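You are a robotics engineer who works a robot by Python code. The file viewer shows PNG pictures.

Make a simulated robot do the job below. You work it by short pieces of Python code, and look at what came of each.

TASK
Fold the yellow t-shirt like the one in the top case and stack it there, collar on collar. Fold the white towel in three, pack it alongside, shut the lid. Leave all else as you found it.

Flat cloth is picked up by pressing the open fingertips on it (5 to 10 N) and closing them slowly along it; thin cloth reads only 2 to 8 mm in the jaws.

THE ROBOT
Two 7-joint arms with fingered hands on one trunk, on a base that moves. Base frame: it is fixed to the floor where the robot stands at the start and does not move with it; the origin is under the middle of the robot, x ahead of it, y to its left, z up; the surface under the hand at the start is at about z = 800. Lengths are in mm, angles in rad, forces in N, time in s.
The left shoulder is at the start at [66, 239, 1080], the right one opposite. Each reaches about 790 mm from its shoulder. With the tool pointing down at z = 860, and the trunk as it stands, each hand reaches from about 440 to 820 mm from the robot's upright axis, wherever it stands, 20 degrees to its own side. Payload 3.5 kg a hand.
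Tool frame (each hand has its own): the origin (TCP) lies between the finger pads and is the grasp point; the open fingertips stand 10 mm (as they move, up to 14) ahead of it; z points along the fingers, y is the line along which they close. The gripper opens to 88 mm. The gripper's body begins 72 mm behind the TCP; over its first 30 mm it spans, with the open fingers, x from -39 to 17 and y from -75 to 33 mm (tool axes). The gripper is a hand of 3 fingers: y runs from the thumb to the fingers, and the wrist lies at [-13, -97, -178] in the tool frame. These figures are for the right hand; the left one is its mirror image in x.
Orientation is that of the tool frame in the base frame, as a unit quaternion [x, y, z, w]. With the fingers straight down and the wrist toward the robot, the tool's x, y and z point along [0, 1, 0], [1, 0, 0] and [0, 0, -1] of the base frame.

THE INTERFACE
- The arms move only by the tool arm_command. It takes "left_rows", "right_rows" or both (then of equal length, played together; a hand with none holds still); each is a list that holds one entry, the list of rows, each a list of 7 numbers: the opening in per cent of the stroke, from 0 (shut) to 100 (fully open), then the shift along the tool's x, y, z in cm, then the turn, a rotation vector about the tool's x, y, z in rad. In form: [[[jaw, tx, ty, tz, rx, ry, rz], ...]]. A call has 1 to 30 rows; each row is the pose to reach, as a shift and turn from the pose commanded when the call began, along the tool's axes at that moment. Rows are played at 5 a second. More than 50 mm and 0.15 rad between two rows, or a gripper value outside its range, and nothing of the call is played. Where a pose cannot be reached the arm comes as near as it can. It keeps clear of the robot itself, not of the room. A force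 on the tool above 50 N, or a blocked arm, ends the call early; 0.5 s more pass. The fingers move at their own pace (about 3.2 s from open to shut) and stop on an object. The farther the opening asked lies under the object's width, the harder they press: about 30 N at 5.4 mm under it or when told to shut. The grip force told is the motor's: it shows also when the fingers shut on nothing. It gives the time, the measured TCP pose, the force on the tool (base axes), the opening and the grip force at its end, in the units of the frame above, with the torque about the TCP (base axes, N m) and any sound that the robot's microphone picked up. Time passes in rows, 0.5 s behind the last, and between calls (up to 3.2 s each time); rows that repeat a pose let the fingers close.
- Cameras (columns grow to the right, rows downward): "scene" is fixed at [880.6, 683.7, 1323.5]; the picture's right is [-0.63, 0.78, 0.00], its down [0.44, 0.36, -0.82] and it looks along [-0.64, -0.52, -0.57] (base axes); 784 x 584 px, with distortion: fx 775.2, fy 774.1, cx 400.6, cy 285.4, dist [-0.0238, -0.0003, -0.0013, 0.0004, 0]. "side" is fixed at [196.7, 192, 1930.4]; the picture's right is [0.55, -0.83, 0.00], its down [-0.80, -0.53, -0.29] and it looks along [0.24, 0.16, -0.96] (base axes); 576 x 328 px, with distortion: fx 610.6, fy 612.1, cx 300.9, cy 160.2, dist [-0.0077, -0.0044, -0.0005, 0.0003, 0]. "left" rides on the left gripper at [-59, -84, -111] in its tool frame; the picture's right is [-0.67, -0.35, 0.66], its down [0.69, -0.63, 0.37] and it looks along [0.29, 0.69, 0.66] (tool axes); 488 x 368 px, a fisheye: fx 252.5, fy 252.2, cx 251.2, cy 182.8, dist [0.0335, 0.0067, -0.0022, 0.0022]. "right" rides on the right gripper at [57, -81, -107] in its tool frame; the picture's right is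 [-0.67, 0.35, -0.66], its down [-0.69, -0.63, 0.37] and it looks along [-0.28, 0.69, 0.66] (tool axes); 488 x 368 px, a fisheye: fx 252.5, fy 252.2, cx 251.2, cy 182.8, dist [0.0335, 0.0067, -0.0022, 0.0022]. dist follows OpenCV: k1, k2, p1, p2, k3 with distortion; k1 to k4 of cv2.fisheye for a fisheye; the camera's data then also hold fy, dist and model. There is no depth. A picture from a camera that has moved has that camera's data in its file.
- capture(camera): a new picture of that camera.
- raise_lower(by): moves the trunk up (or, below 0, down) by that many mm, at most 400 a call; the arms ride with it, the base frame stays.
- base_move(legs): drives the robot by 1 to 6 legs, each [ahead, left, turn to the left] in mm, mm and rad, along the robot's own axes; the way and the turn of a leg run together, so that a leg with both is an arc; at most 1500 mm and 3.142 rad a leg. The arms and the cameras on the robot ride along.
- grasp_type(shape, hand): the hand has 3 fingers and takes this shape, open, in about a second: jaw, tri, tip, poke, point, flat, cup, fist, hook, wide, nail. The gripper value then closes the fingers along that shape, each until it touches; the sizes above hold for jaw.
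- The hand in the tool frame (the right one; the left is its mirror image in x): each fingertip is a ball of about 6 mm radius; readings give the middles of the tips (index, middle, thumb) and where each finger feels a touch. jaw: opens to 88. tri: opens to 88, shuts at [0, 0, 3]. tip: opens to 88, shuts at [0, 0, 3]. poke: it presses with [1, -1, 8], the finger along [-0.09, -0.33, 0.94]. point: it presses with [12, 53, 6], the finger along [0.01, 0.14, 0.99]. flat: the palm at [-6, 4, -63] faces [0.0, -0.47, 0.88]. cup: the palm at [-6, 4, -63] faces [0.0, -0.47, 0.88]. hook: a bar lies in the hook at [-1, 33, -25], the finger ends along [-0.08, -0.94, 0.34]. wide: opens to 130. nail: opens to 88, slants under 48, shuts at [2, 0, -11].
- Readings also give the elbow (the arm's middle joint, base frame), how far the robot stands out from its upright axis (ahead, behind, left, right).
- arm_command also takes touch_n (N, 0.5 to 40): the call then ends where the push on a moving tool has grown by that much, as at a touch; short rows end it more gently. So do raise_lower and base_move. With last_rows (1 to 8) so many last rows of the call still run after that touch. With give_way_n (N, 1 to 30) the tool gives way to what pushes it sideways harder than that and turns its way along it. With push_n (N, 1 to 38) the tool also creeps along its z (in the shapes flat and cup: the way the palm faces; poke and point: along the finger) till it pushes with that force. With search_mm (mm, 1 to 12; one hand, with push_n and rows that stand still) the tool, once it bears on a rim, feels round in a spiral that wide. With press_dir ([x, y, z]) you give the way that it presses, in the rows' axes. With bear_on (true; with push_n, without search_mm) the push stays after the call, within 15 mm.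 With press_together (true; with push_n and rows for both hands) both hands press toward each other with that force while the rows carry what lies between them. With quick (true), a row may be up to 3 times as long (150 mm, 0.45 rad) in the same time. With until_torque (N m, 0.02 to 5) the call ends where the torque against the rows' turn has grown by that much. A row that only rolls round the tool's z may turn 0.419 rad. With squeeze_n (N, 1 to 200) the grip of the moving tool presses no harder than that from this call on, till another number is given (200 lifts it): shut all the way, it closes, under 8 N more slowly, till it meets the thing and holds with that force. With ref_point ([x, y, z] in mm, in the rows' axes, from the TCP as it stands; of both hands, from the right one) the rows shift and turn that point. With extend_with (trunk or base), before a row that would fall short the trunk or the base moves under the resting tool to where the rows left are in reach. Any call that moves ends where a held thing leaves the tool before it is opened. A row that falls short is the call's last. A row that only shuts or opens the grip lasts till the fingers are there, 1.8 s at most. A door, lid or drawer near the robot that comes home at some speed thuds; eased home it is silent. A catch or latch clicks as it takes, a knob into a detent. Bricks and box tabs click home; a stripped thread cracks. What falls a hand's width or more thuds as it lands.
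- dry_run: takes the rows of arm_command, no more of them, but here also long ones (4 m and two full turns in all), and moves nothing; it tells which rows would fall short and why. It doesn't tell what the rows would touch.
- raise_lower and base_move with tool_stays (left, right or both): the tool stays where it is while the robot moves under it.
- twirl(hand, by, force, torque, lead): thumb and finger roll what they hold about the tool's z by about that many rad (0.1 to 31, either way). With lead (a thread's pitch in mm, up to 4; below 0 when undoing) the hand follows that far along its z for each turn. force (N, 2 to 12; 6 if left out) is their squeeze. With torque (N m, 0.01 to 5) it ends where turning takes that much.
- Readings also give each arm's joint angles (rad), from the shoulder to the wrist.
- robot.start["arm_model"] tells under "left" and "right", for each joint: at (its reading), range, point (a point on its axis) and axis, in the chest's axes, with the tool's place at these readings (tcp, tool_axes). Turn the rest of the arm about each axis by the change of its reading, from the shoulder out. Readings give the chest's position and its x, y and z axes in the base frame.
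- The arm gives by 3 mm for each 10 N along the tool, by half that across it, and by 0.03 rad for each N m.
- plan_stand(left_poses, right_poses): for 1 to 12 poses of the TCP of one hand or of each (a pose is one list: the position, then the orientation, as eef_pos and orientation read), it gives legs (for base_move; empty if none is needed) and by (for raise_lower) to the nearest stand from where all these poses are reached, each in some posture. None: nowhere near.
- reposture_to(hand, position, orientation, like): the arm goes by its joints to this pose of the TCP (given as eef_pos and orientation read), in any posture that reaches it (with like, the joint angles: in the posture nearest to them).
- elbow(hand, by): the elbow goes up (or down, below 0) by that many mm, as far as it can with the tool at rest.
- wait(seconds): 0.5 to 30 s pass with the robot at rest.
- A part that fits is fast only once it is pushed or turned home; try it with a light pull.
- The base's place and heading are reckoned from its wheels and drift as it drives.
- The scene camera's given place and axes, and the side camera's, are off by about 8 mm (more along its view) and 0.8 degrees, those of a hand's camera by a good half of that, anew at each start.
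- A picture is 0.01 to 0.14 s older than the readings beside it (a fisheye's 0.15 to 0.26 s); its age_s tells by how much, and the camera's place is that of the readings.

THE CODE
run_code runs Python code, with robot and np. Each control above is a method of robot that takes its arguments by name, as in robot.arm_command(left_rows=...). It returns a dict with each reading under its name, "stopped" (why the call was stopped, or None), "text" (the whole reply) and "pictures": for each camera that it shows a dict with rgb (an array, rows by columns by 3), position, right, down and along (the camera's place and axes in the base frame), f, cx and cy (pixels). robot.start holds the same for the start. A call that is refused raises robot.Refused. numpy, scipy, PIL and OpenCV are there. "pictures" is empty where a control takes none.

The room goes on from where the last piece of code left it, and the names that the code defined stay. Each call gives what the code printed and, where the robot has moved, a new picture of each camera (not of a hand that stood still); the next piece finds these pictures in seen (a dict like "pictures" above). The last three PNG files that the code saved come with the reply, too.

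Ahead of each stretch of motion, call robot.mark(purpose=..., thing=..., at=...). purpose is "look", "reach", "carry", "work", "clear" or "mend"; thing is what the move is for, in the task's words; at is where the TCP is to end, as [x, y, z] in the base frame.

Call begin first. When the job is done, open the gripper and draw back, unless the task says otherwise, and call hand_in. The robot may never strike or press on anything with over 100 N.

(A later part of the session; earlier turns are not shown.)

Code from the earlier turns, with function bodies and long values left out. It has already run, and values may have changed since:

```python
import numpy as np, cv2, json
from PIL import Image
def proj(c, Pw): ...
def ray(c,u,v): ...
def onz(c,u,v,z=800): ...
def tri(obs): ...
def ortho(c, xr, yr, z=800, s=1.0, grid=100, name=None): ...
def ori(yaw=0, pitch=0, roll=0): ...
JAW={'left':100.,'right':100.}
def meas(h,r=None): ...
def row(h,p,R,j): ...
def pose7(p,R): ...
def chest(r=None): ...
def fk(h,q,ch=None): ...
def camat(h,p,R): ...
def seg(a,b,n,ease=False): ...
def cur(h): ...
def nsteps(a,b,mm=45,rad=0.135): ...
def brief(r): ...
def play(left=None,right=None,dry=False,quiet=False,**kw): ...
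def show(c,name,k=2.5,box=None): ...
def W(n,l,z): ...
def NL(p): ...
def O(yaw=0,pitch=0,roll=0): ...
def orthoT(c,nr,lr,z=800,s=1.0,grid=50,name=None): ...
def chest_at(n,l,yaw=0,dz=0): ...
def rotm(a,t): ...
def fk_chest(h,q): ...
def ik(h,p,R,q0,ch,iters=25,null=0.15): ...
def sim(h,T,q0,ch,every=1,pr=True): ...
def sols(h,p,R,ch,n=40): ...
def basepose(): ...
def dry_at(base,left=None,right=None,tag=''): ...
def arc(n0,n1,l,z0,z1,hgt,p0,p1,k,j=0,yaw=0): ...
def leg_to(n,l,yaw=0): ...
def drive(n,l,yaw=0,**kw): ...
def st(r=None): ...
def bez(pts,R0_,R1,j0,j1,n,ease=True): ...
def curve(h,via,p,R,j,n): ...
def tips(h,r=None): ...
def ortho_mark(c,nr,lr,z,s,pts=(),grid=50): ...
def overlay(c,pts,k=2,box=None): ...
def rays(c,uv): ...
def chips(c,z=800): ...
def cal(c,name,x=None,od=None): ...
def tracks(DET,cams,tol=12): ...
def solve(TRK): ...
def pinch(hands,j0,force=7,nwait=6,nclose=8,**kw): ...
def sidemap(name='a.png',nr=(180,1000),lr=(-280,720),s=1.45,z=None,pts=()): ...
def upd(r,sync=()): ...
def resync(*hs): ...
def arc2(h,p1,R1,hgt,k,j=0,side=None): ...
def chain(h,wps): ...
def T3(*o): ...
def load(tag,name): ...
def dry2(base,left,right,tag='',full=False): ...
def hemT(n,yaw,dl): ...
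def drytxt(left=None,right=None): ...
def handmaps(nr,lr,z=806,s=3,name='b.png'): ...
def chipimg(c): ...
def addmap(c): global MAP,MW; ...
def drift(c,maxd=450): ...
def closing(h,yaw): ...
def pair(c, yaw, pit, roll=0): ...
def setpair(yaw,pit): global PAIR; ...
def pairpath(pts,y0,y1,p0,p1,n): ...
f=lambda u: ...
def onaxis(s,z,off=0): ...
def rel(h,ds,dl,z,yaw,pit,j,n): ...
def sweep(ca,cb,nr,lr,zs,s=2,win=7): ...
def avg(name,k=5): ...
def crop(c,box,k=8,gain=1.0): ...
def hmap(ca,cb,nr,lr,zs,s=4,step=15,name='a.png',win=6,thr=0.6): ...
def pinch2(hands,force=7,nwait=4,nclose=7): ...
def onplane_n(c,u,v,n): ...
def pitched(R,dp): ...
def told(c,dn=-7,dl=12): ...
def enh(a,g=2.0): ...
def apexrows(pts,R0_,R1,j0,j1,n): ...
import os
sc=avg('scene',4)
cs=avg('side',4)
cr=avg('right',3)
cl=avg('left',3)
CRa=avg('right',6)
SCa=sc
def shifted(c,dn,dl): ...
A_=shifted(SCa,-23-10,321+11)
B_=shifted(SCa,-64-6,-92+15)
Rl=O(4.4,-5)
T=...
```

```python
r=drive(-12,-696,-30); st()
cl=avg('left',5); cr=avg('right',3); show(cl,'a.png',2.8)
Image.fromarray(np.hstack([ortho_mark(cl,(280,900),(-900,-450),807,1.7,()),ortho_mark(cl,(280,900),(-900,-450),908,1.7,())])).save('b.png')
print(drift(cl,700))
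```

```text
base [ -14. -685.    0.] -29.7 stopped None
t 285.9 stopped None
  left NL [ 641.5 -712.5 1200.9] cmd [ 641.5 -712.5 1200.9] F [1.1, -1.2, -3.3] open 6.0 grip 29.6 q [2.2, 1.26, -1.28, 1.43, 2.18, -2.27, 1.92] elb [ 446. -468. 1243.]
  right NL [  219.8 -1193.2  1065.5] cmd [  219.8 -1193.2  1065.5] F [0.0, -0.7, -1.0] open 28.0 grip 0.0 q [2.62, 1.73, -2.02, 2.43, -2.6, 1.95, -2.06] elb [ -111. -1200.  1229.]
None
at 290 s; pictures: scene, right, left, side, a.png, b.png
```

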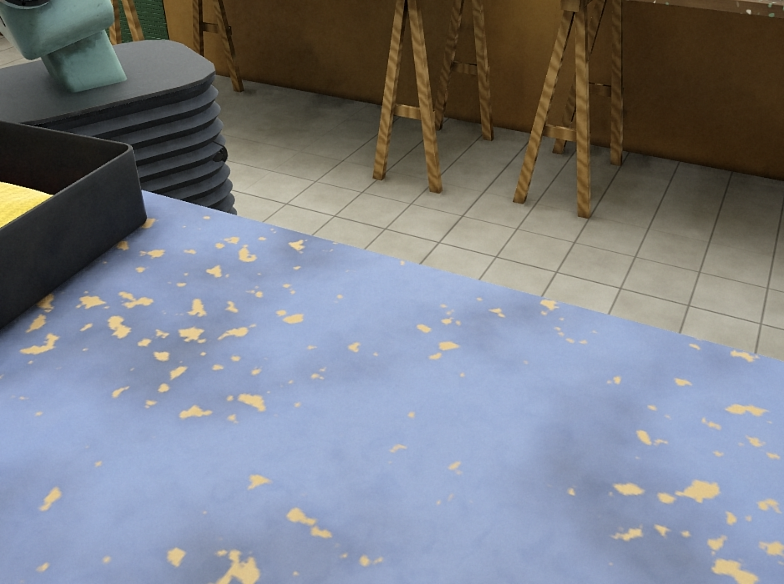

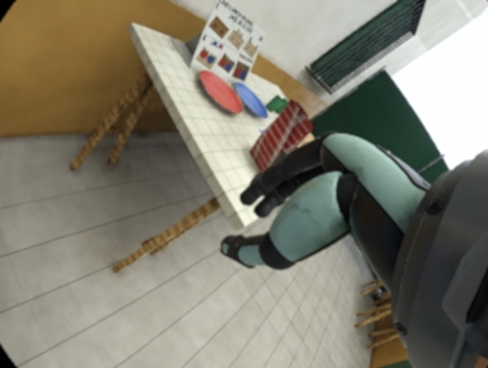

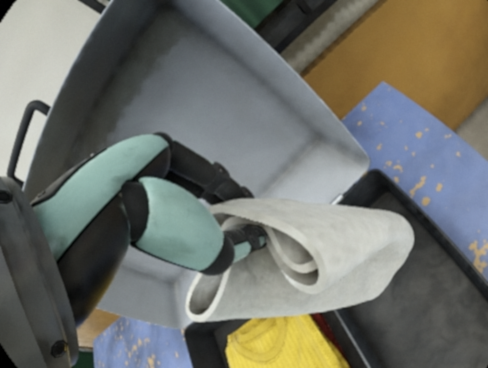

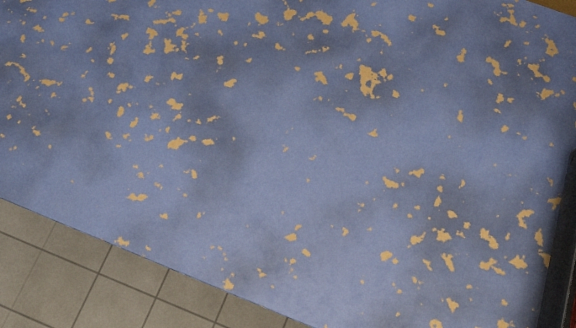

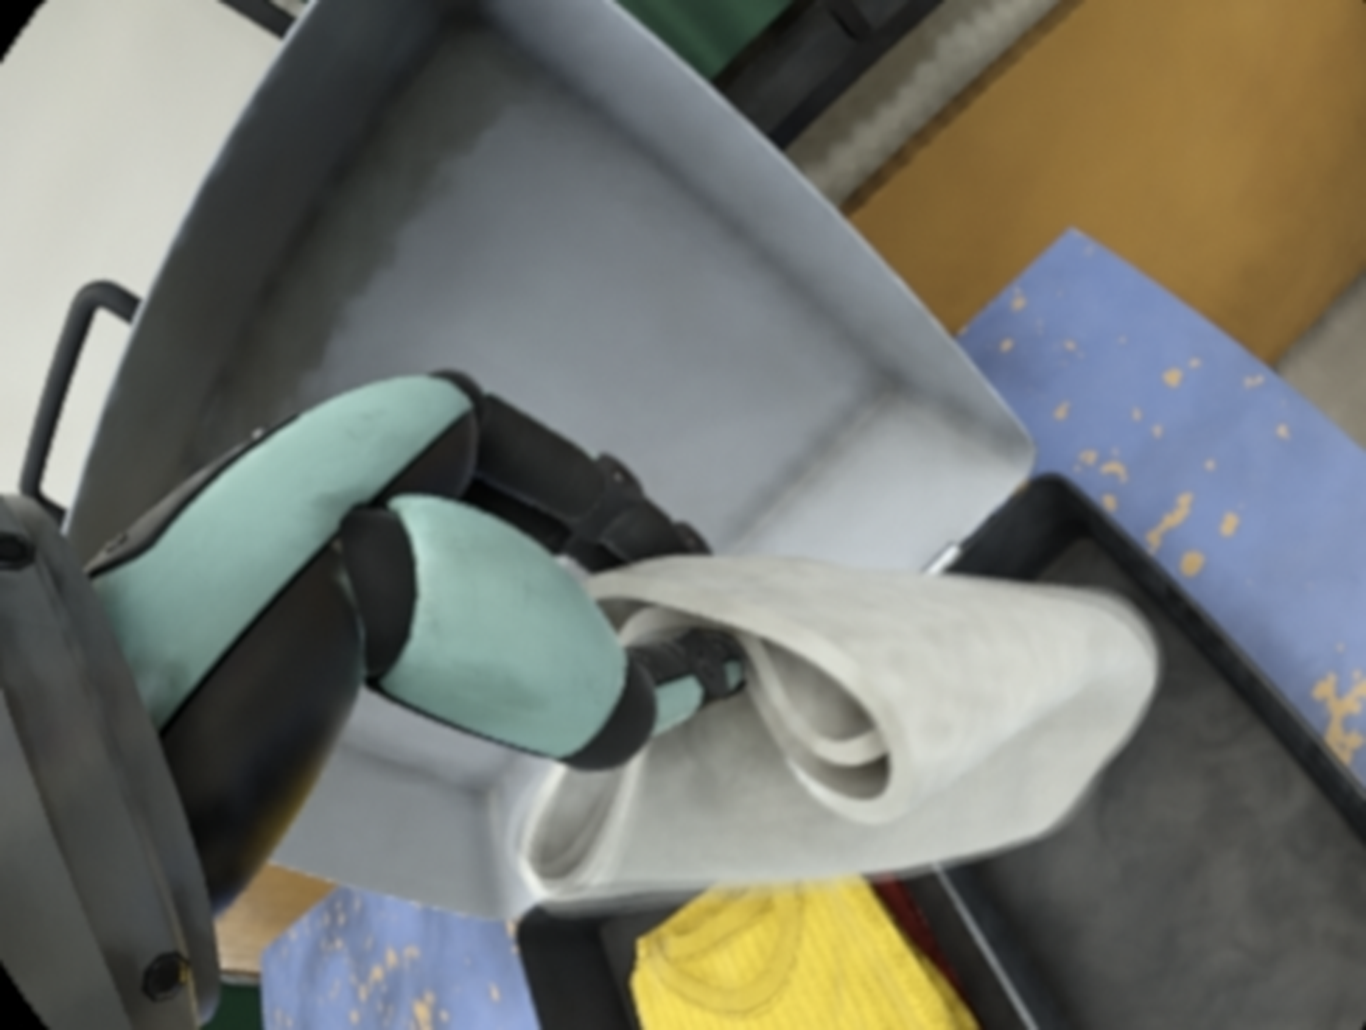

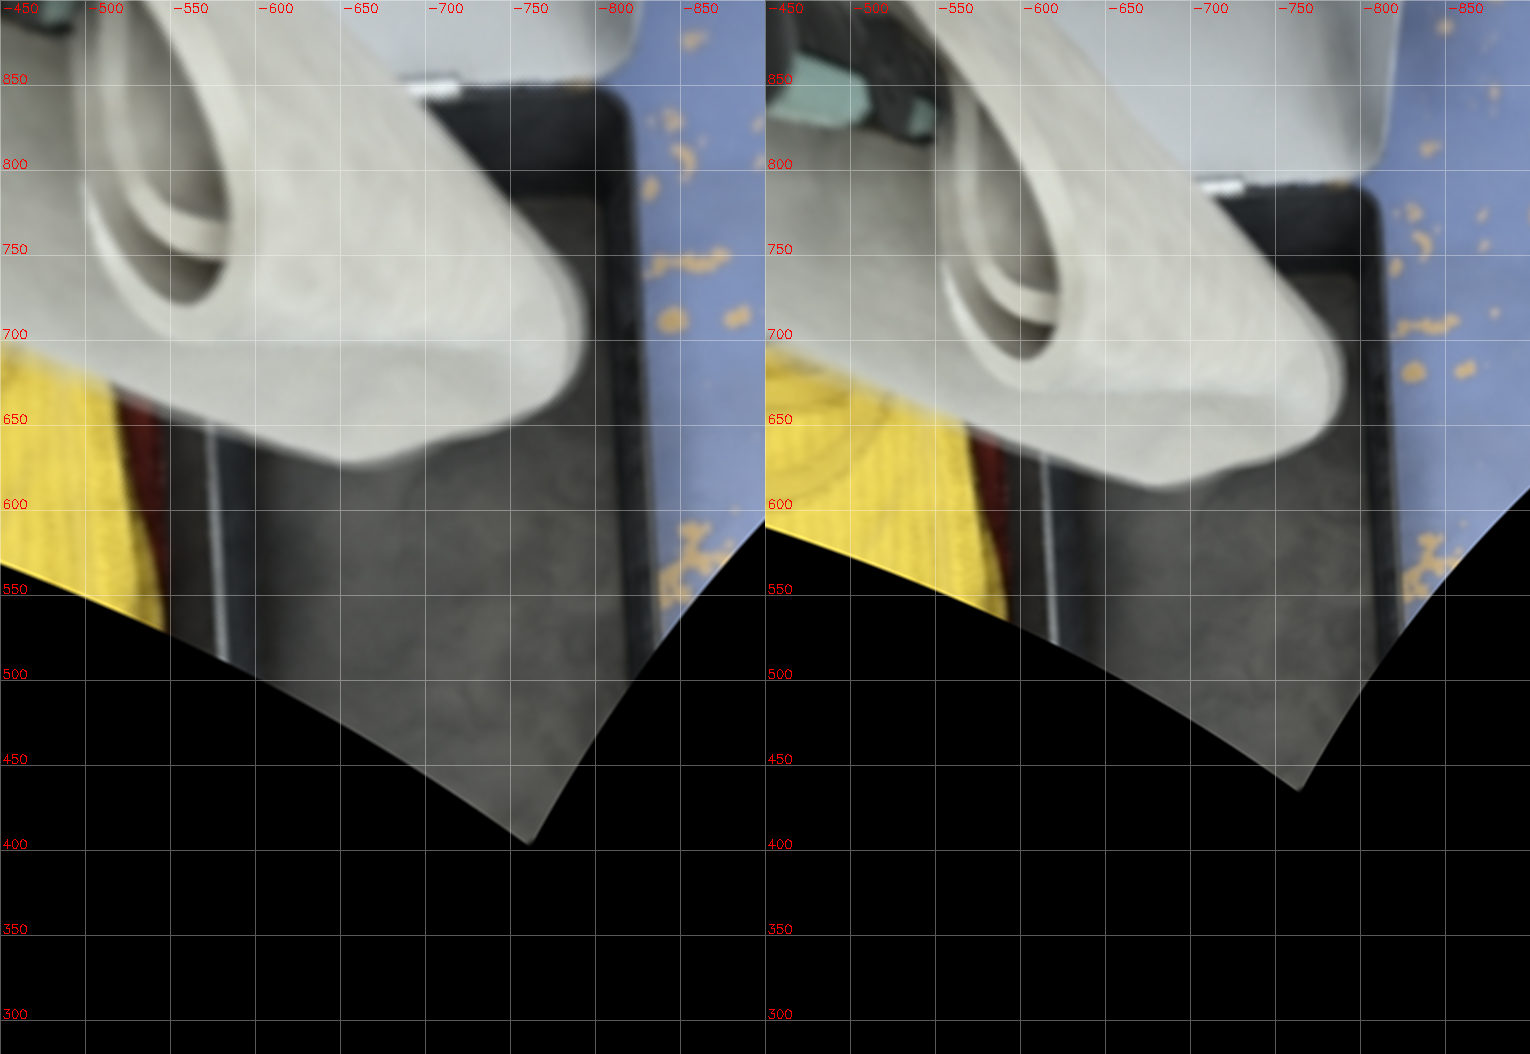

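```python
CLh1=cl
JAW['left']=0
A=curve('left',[W(685,-692,1175)],W(700,-686,1088),O(-18,0),0,11)
def layarc(n0,l0,l1,y0,y1,k=20,r0=264,r1=250):
    out=[]
    for i in range(1,k+1):
        t=i/k; t=0.6*t+0.4*(0.5-0.5*np.cos(np.pi*t)); th=np.radians(84-(84-5)*t); r=r0+(r1-r0)*t-9*np.sin(np.pi*t)
        out.append((W(n0-r*np.cos(th),l0+(l1-l0)*np.cos(th),807+r*np.sin(th)),O(y0+(y1-y0)*t,-4*t),0))
    return out
B=layarc(716,-686,-714,-18,3)
t=drytxt(A+B,None); print(t)
if 'short' not in t:
    robot.mark(purpose='carry',thing='white towel',at=list(map(float,B[-1][0])))
    r=play(A,None,quiet=True); st()
    cl=avg('left',3); show(cl,'a.png',2.8); CLh2=cl
    Image.fromarray(ortho_mark(cl,(480,900),(-900,-500),820,2.2,tips('left'))).save('b.png')
```

```text
every row is in reach
t 293.5 stopped None
  left NL [ 699.8 -686.2 1088.3] cmd [ 700. -686. 1088.] F [0.9, -0.5, -1.3] open 6.0 grip 30.1 q [1.75, 1.41, -1.06, 1.52, 1.89, -1.71, 1.26] elb [ 460. -418. 1169.]
  right NL [  220.1 -1191.8  1066. ] cmd [  219.8 -1193.2  1065.5] F [-0.1, -0.7, -1.7] open 28.0 grip 0.1 q [2.62, 1.73, -2.01, 2.43, -2.6, 1.95, -2.06] elb [ -111. -1199.  1229.]
at 294 s; pictures: scene, left, side, a.png, b.png
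```

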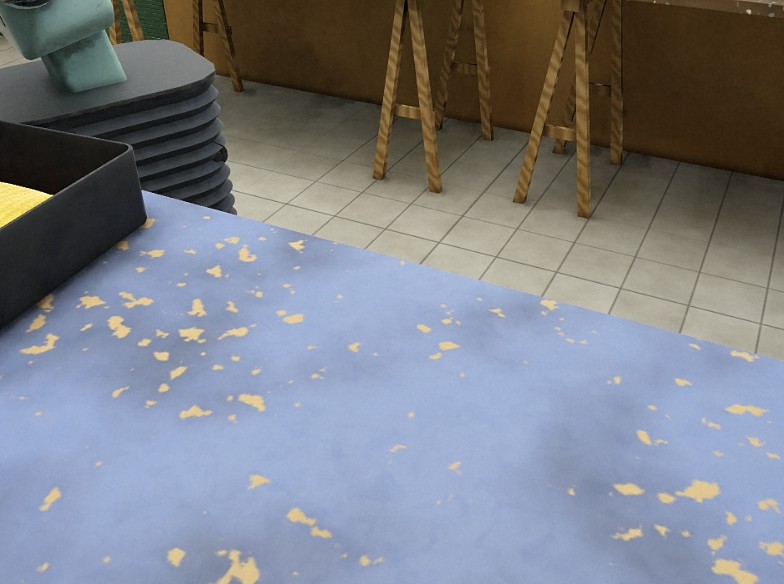

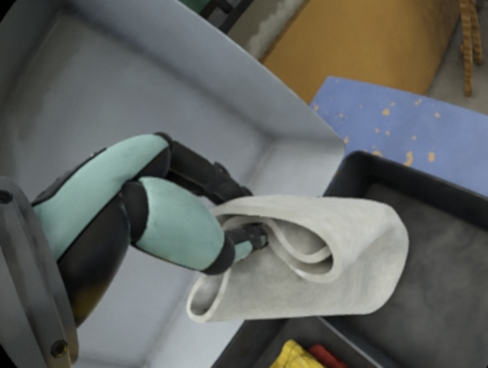

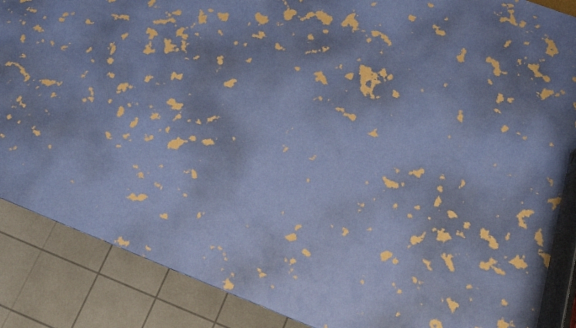

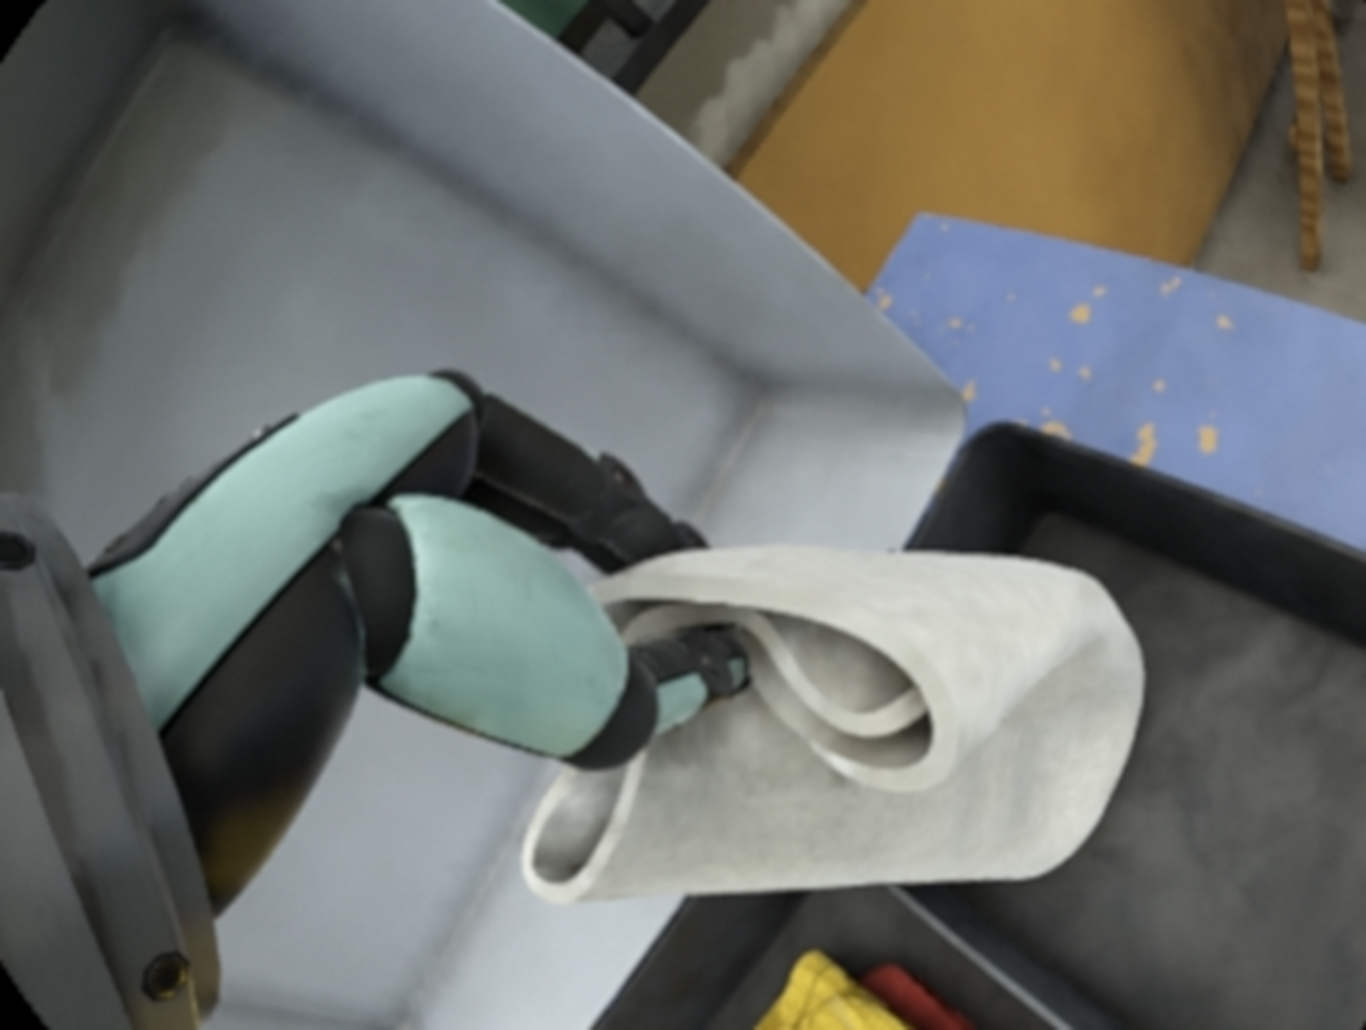

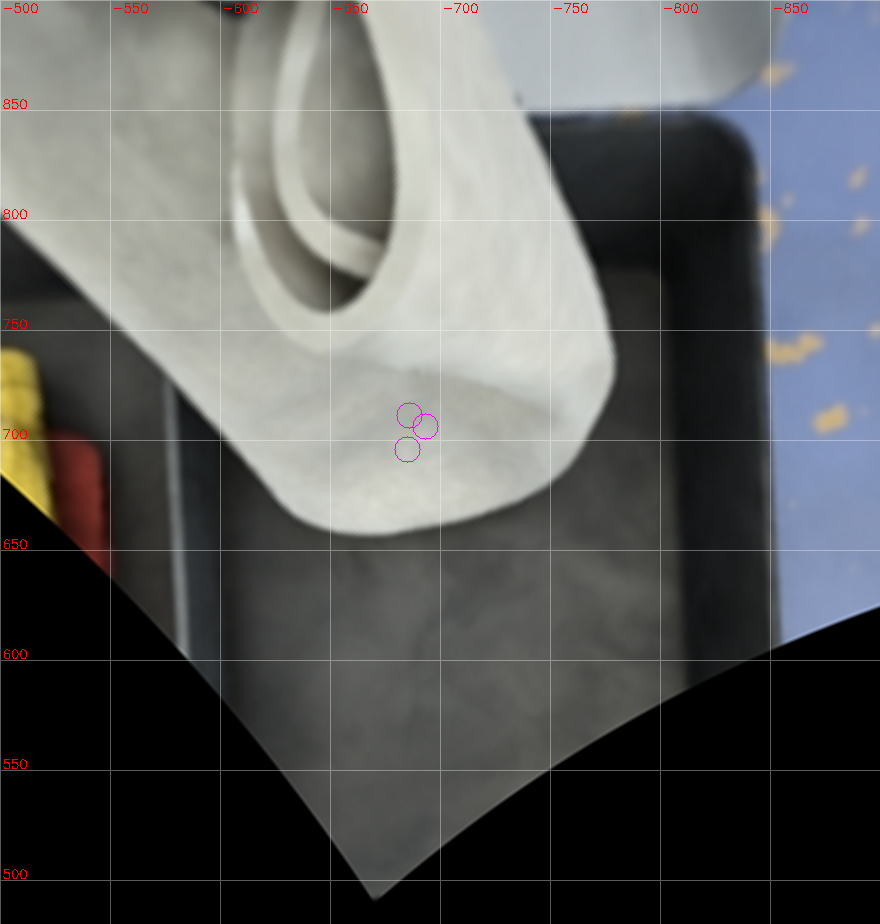

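```python
A=chain('left',[(W(712,-685,1074),O(-18,0),0,3),(W(706,-686,1064),O(-17,0),0,2)])
B=[]
k=20
for i in range(1,k+1):
    t=i/k; t=0.6*t+0.4*(0.5-0.5*np.cos(np.pi*t)); th=np.radians(88-(88-8)*t); r_=257+(250-257)*t-6*np.sin(np.pi*t)
    B.append((W(708-r_*np.cos(th),-686-28*np.cos(th),807+r_*np.sin(th)),O(-17+20*t,-4*t),0))
print([NL(b[0]).round(0).tolist() for b in B[::3]],NL(B[-1][0]).round(0))
t=drytxt(A+B,None); print(t)
if 'short' not in t:
    r=play(A+B[:14],None,quiet=True); st()
    cl=avg('left',3); show(cl,'a.png',2.8)
    Image.fromarray(ortho_mark(cl,(400,850),(-900,-500),820,2.2,tips('left'))).save('b.png')
```

```text
[[687.0, -688.0, 1062.0], [644.0, -693.0, 1052.0], [593.0, -699.0, 1028.0], [542.0, -705.0, 991.0], [502.0, -709.0, 944.0], [476.0, -712.0, 895.0], [463.0, -714.0, 853.0]] [ 460. -714.  842.]
every row is in reach
t 298.2 stopped None
  left NL [ 490.9 -711.3  926.9] cmd [ 491.6 -710.5  926.9] F [1.5, 0.3, -1.9] open 6.0 grip 30.0 q [1.69, 1.41, -1.32, 2.41, 1.78, -1.95, 2.53] elb [ 464. -414. 1150.]
  right NL [  219.9 -1192.1  1066. ] cmd [  219.8 -1193.2  1065.5] F [0.2, -0.8, -1.5] open 28.0 grip 0.1 q [2.62, 1.73, -2.02, 2.43, -2.6, 1.95, -2.06] elb [ -111. -1199.  1229.]
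at 299 s; pictures: scene, left, side, a.png, b.png
```

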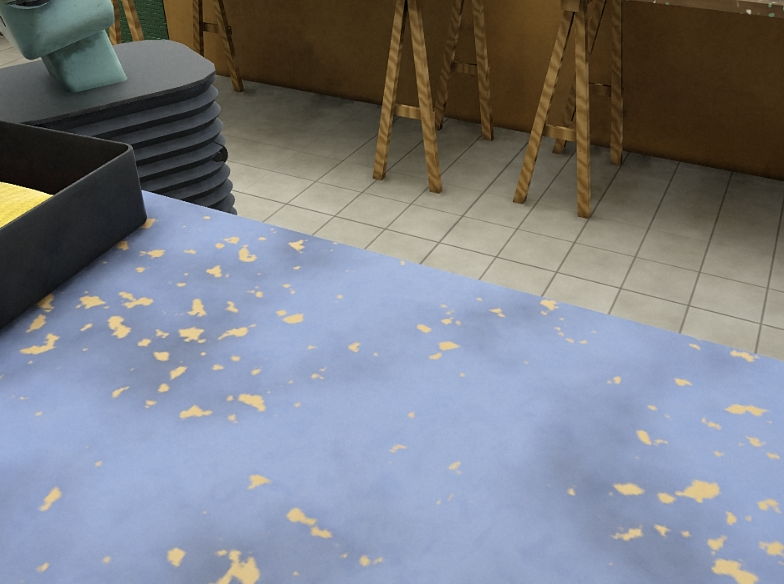

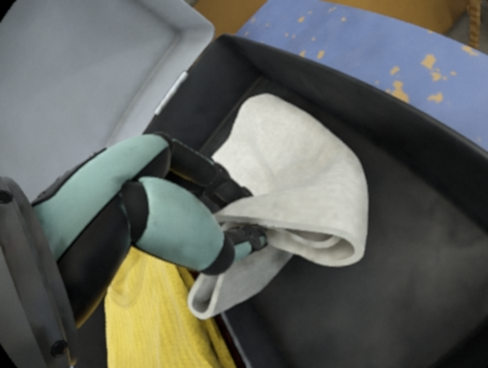

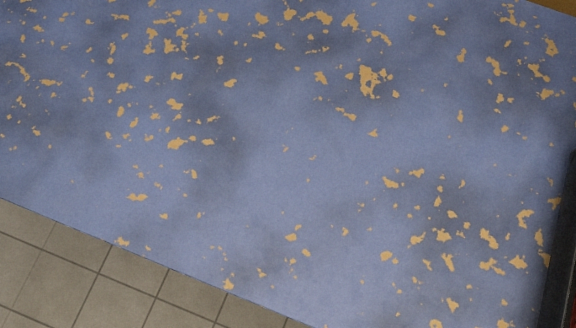

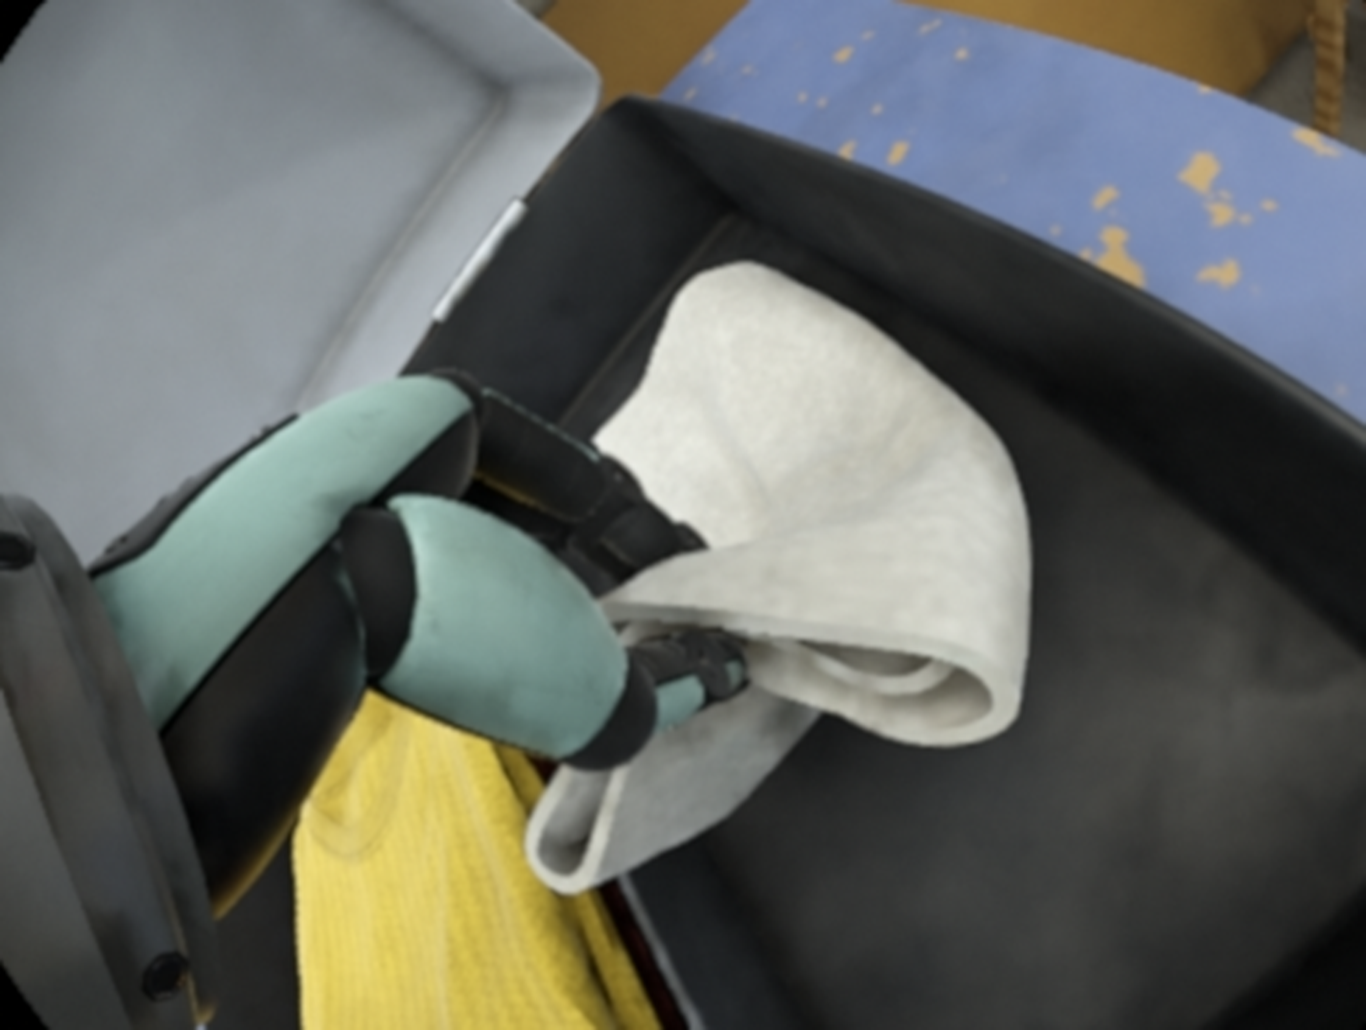

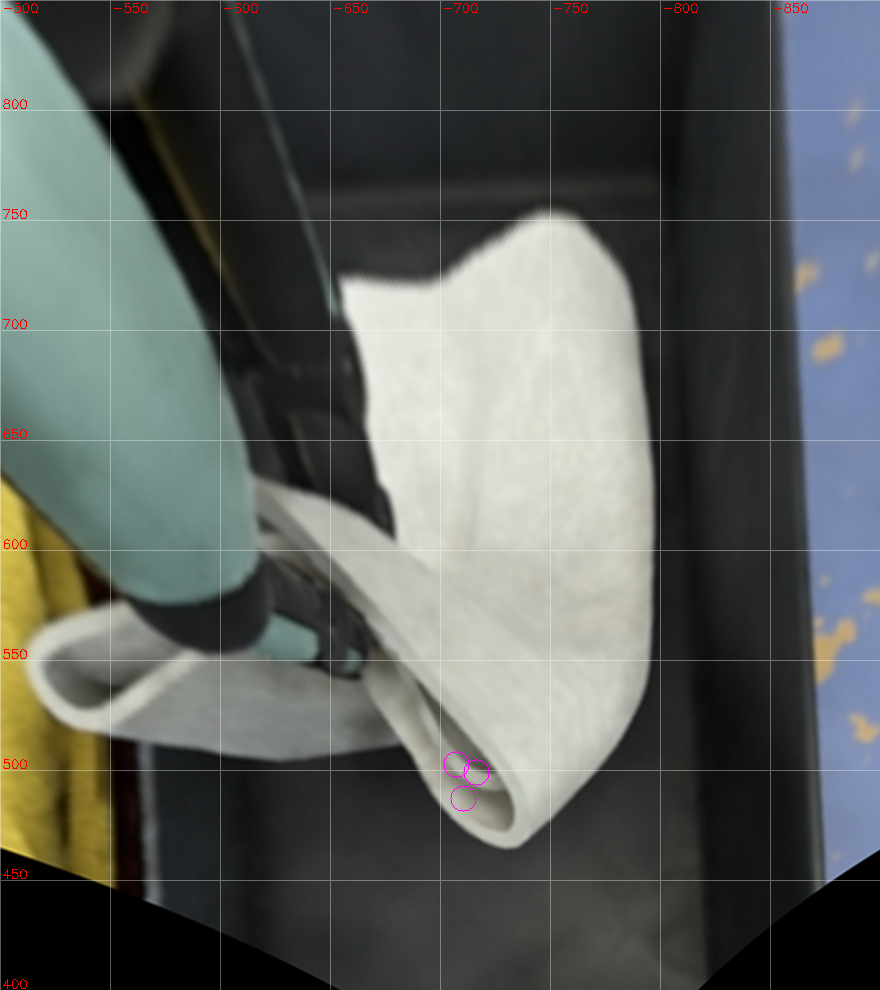

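```python
C=B[14:]+[(W(459,-714,834),O(3,-5),0)]
D=chain('left',[(C[-1][0],C[-1][1],0,1)])[:0]
D=seg(C[-1],(W(452,-714.5,836),O(3,-6),22),4); D+=seg(D[-1],(W(434,-715.5,843),O(3,-8),62),7)
t=drytxt(C+D,None); print(t)
if 'short' not in t:
    r=play(C,None,quiet=True)
    robot.mark(purpose='clear',thing='white towel',at=list(map(float,D[-1][0])))
    if not r['stopped']: r=play(D,None,quiet=True)
    st(); print([NL(p).round(0) for p in tips('left')])
    cl=avg('left',3); show(cl,'a.png',2.8)
```

```text
every row is in reach
t 303.1 stopped None
  left NL [ 433.7 -715.8  843.3] cmd [ 434.  -715.5  843. ] F [0.6, -0.1, -1.9] open 54.4 grip 0.2 q [1.57, 1.22, -1.48, 2.48, 1.67, -2.0, 2.89] elb [ 484. -455. 1107.]
  right NL [  219.7 -1192.2  1066. ] cmd [  219.8 -1193.2  1065.5] F [0.1, -0.3, -1.5] open 28.0 grip 0.1 q [2.62, 1.73, -2.02, 2.43, -2.6, 1.95, -2.06] elb [ -111. -1199.  1229.]
[array([ 465., -720.,  835.]), array([ 465., -704.,  835.]), array([ 399., -718.,  845.])]
at 303 s; pictures: scene, left, side, a.png
```

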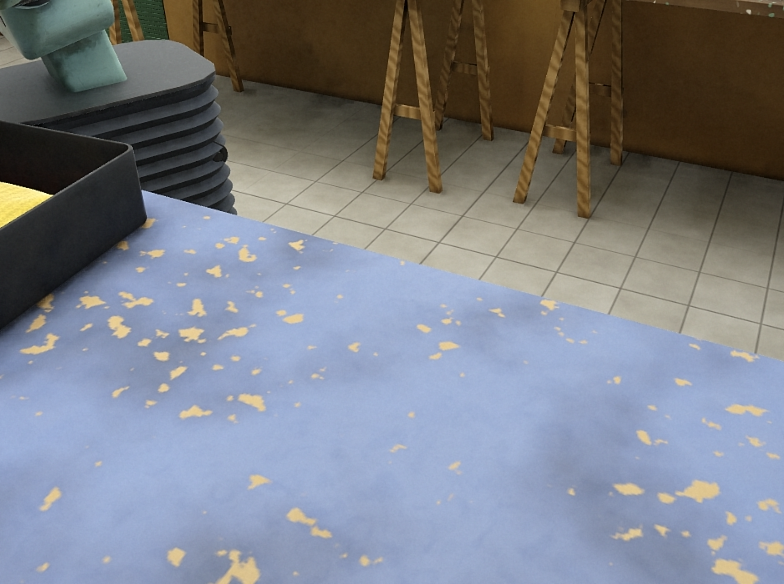

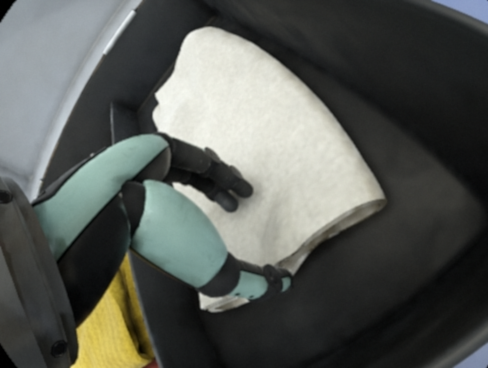

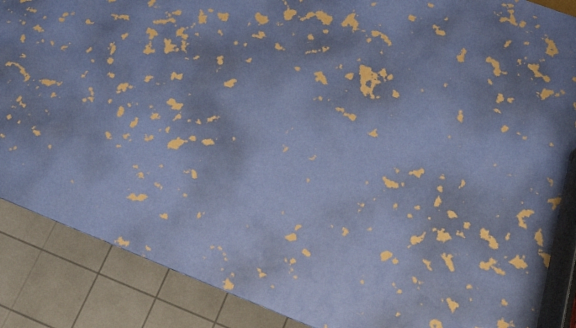

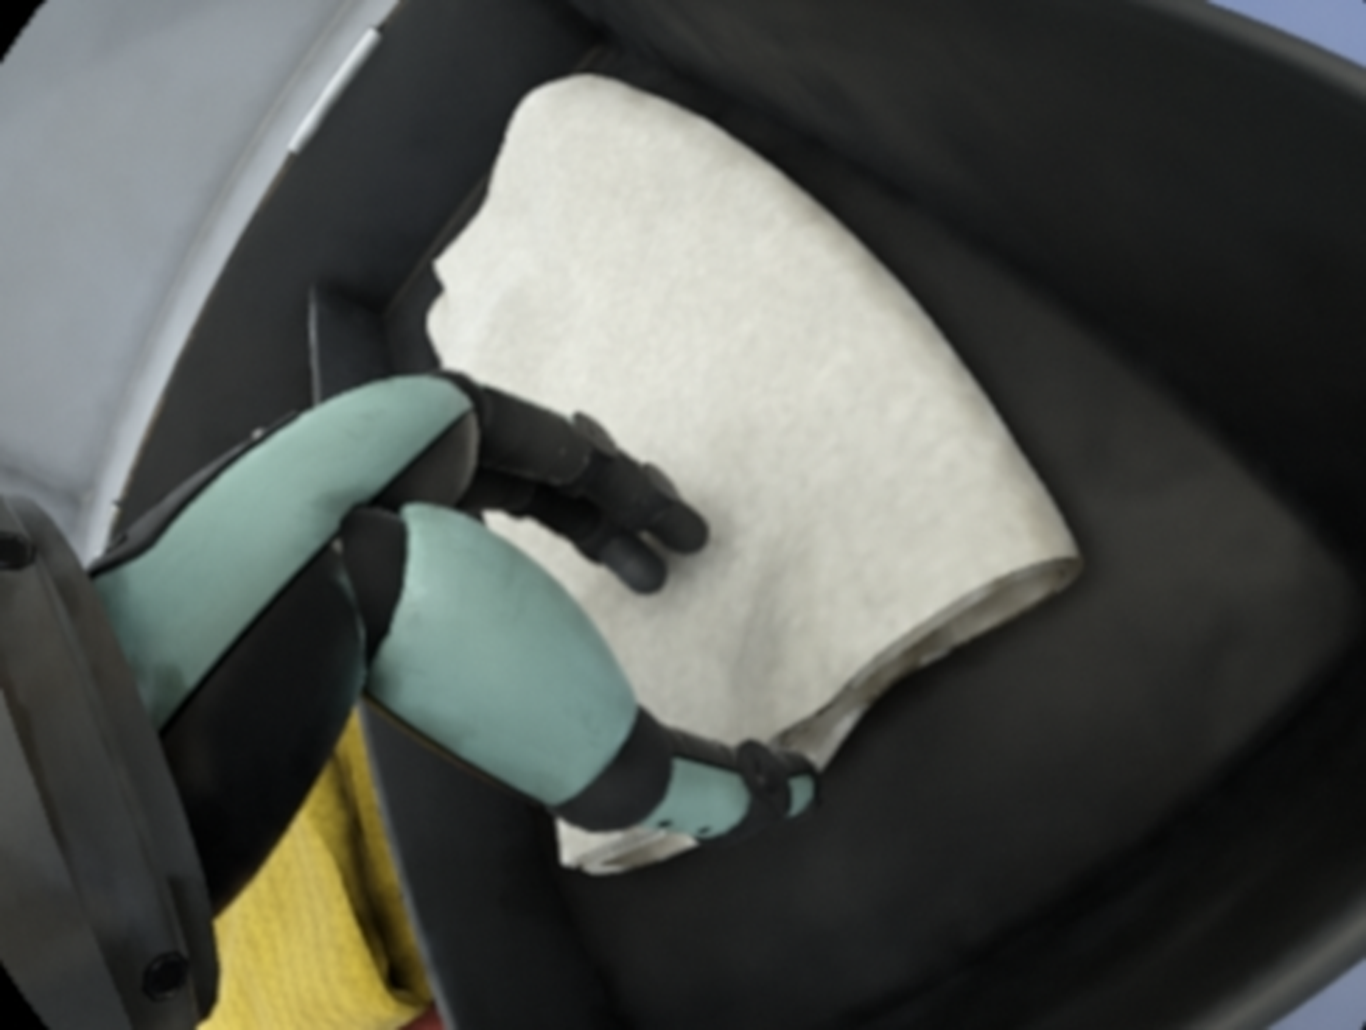

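```python
A=curve('left',[W(440,-715,930)],W(500,-705,1060),O(0,3),62,9)
Bq=bez([A[-1][0],W(620,-660,1160),W(740,-540,1300)],A[-1][1],O(3,60),62,60,14)
Cq=bez([Bq[-1][0],W(800,-505,1370),W(900,-505,1375)],Bq[-1][1],O(3.5,85),60,60,8)
print(drytxt(A,None)); print(drytxt(A+Bq+Cq,None))
robot.mark(purpose='clear',thing='white towel',at=list(map(float,A[-1][0])))
r=play(A,None,quiet=True); st()
cl=avg('left',5); CLh3=cl; show(cl,'a.png',2.8)
Image.fromarray(ortho_mark(cl,(320,850),(-900,-450),820,2.2,())).save('b.png')
```

```text
every row is in reach
every row is in reach
t 305.3 stopped None
  left NL [ 499.6 -705.2 1060.1] cmd [ 500. -705. 1060.] F [-0.4, 0.1, -2.7] open 54.4 grip 0.0 q [2.06, 1.47, -1.29, 2.31, 2.18, -2.18, 2.52] elb [ 439. -408. 1213.]
  right NL [  219.8 -1192.1  1066. ] cmd [  219.8 -1193.2  1065.5] F [0.0, -0.4, -1.6] open 28.0 grip 0.1 q [2.62, 1.73, -2.02, 2.43, -2.6, 1.95, -2.06] elb [ -111. -1199.  1229.]
at 305 s; pictures: scene, left, side, a.png, b.png
```

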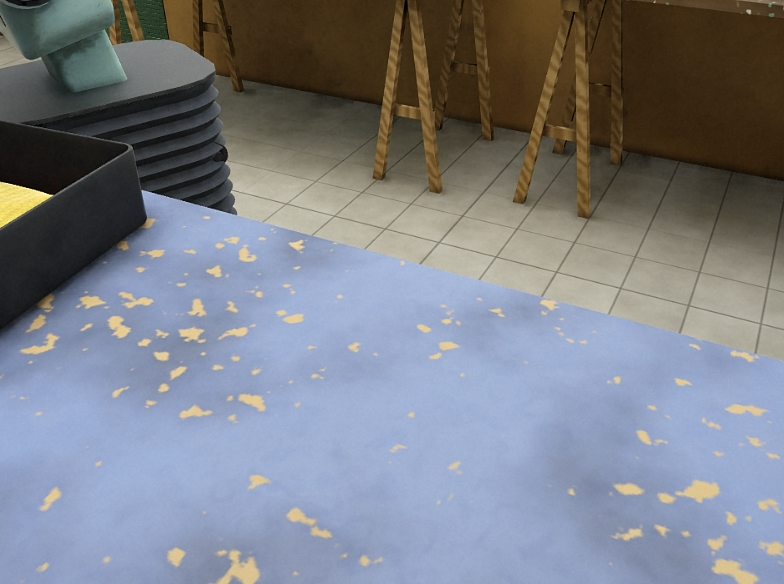

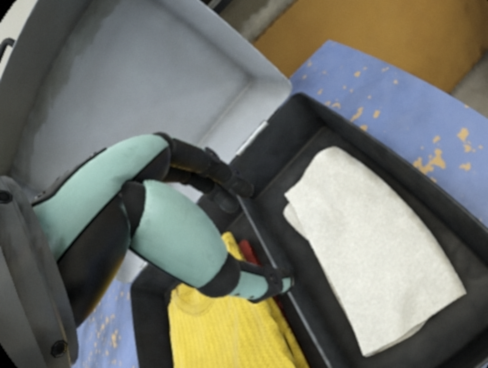

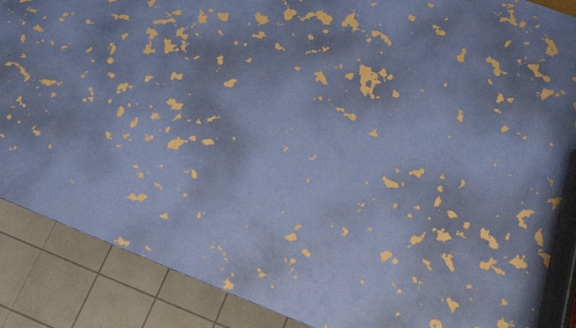

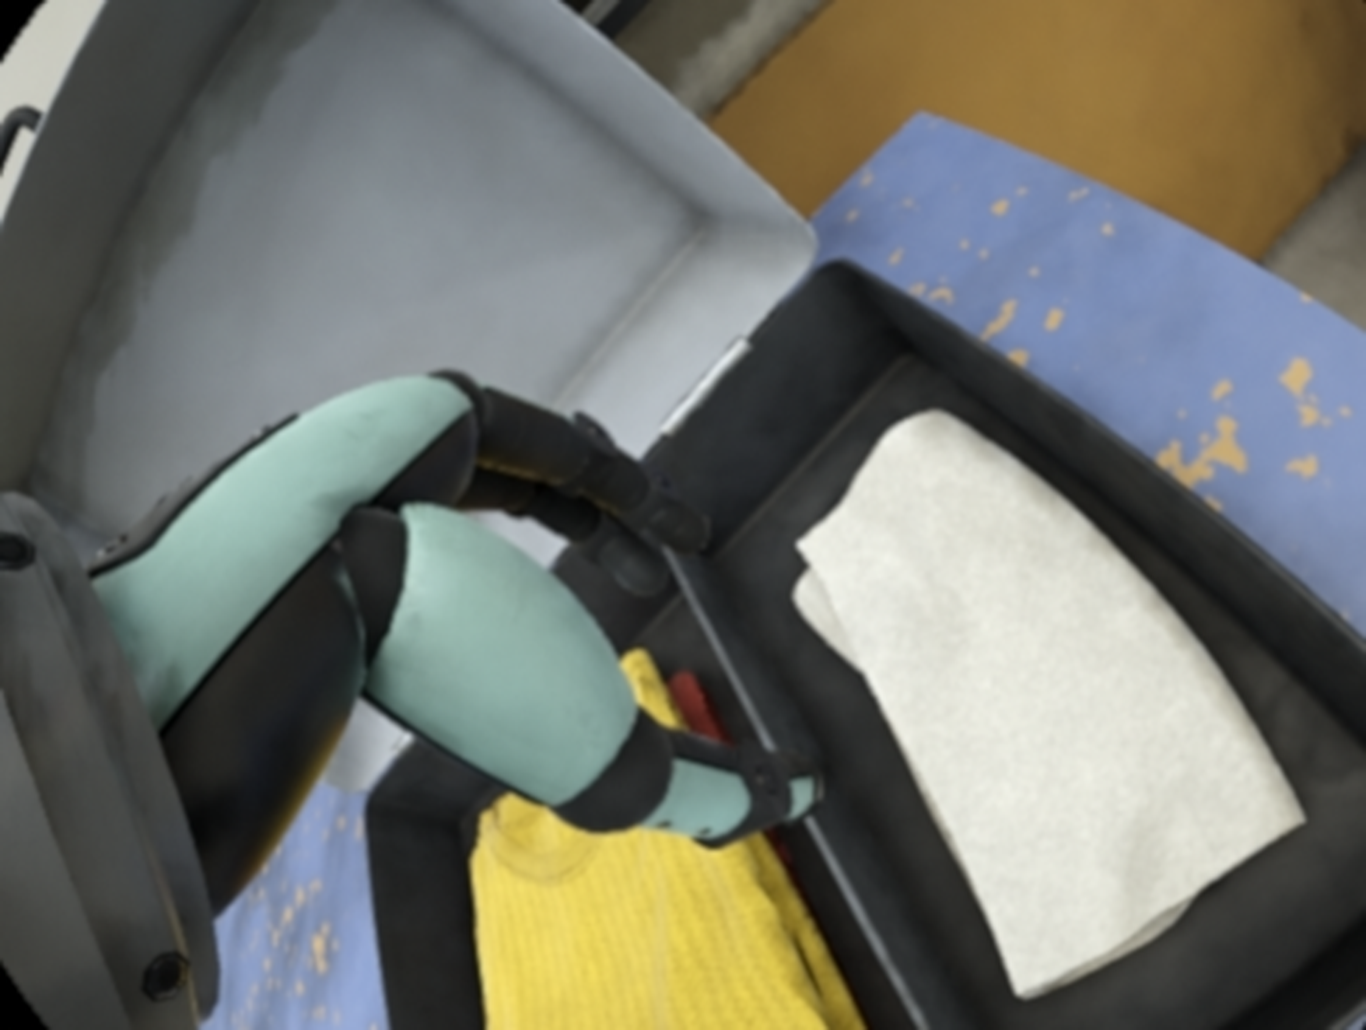

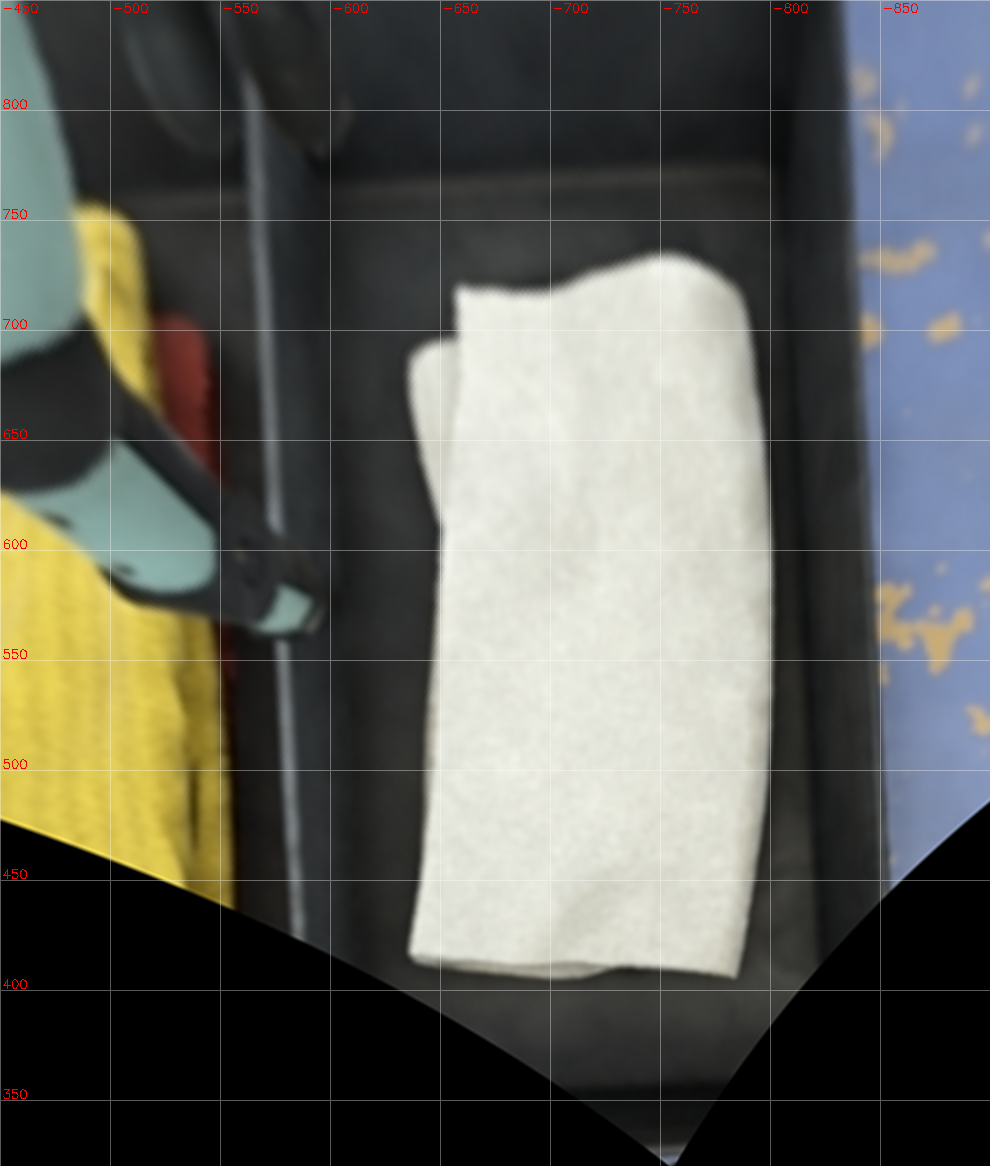

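```python
Bq=curve('left',[W(620,-660,1160)],W(750,-520,1330),O(3.5,66),60,15)
Cq=bez([Bq[-1][0],W(800,-505,1370),W(900,-505,1375)],Bq[-1][1],O(3.5,85),60,60,8)
t=drytxt(Bq+Cq,None); print(t)
if 'short' not in t:
    robot.mark(purpose='reach',thing='lid',at=list(map(float,W(900,-505,1375))))
    r=play(Bq,None,quiet=True); st()
    cl=avg('left',6); CLh4=cl; show(cl,'a.png',2.8)
```

```text
every row is in reach
t 308.8 stopped None
  left NL [ 750.2 -518.8 1329.3] cmd [ 750. -520. 1330.] F [2.6, 2.4, -2.9] open 54.0 grip 0.0 q [1.78, 1.83, -1.03, 1.76, 0.72, -1.17, 1.54] elb [ 379. -318. 1190.]
  right NL [  220.1 -1191.4  1066.2] cmd [  219.8 -1193.2  1065.5] F [0.0, -0.5, -1.6] open 28.0 grip 0.0 q [2.62, 1.73, -2.02, 2.43, -2.6, 1.95, -2.06] elb [ -111. -1199.  1229.]
at 309 s; pictures: scene, left, side, a.png
```

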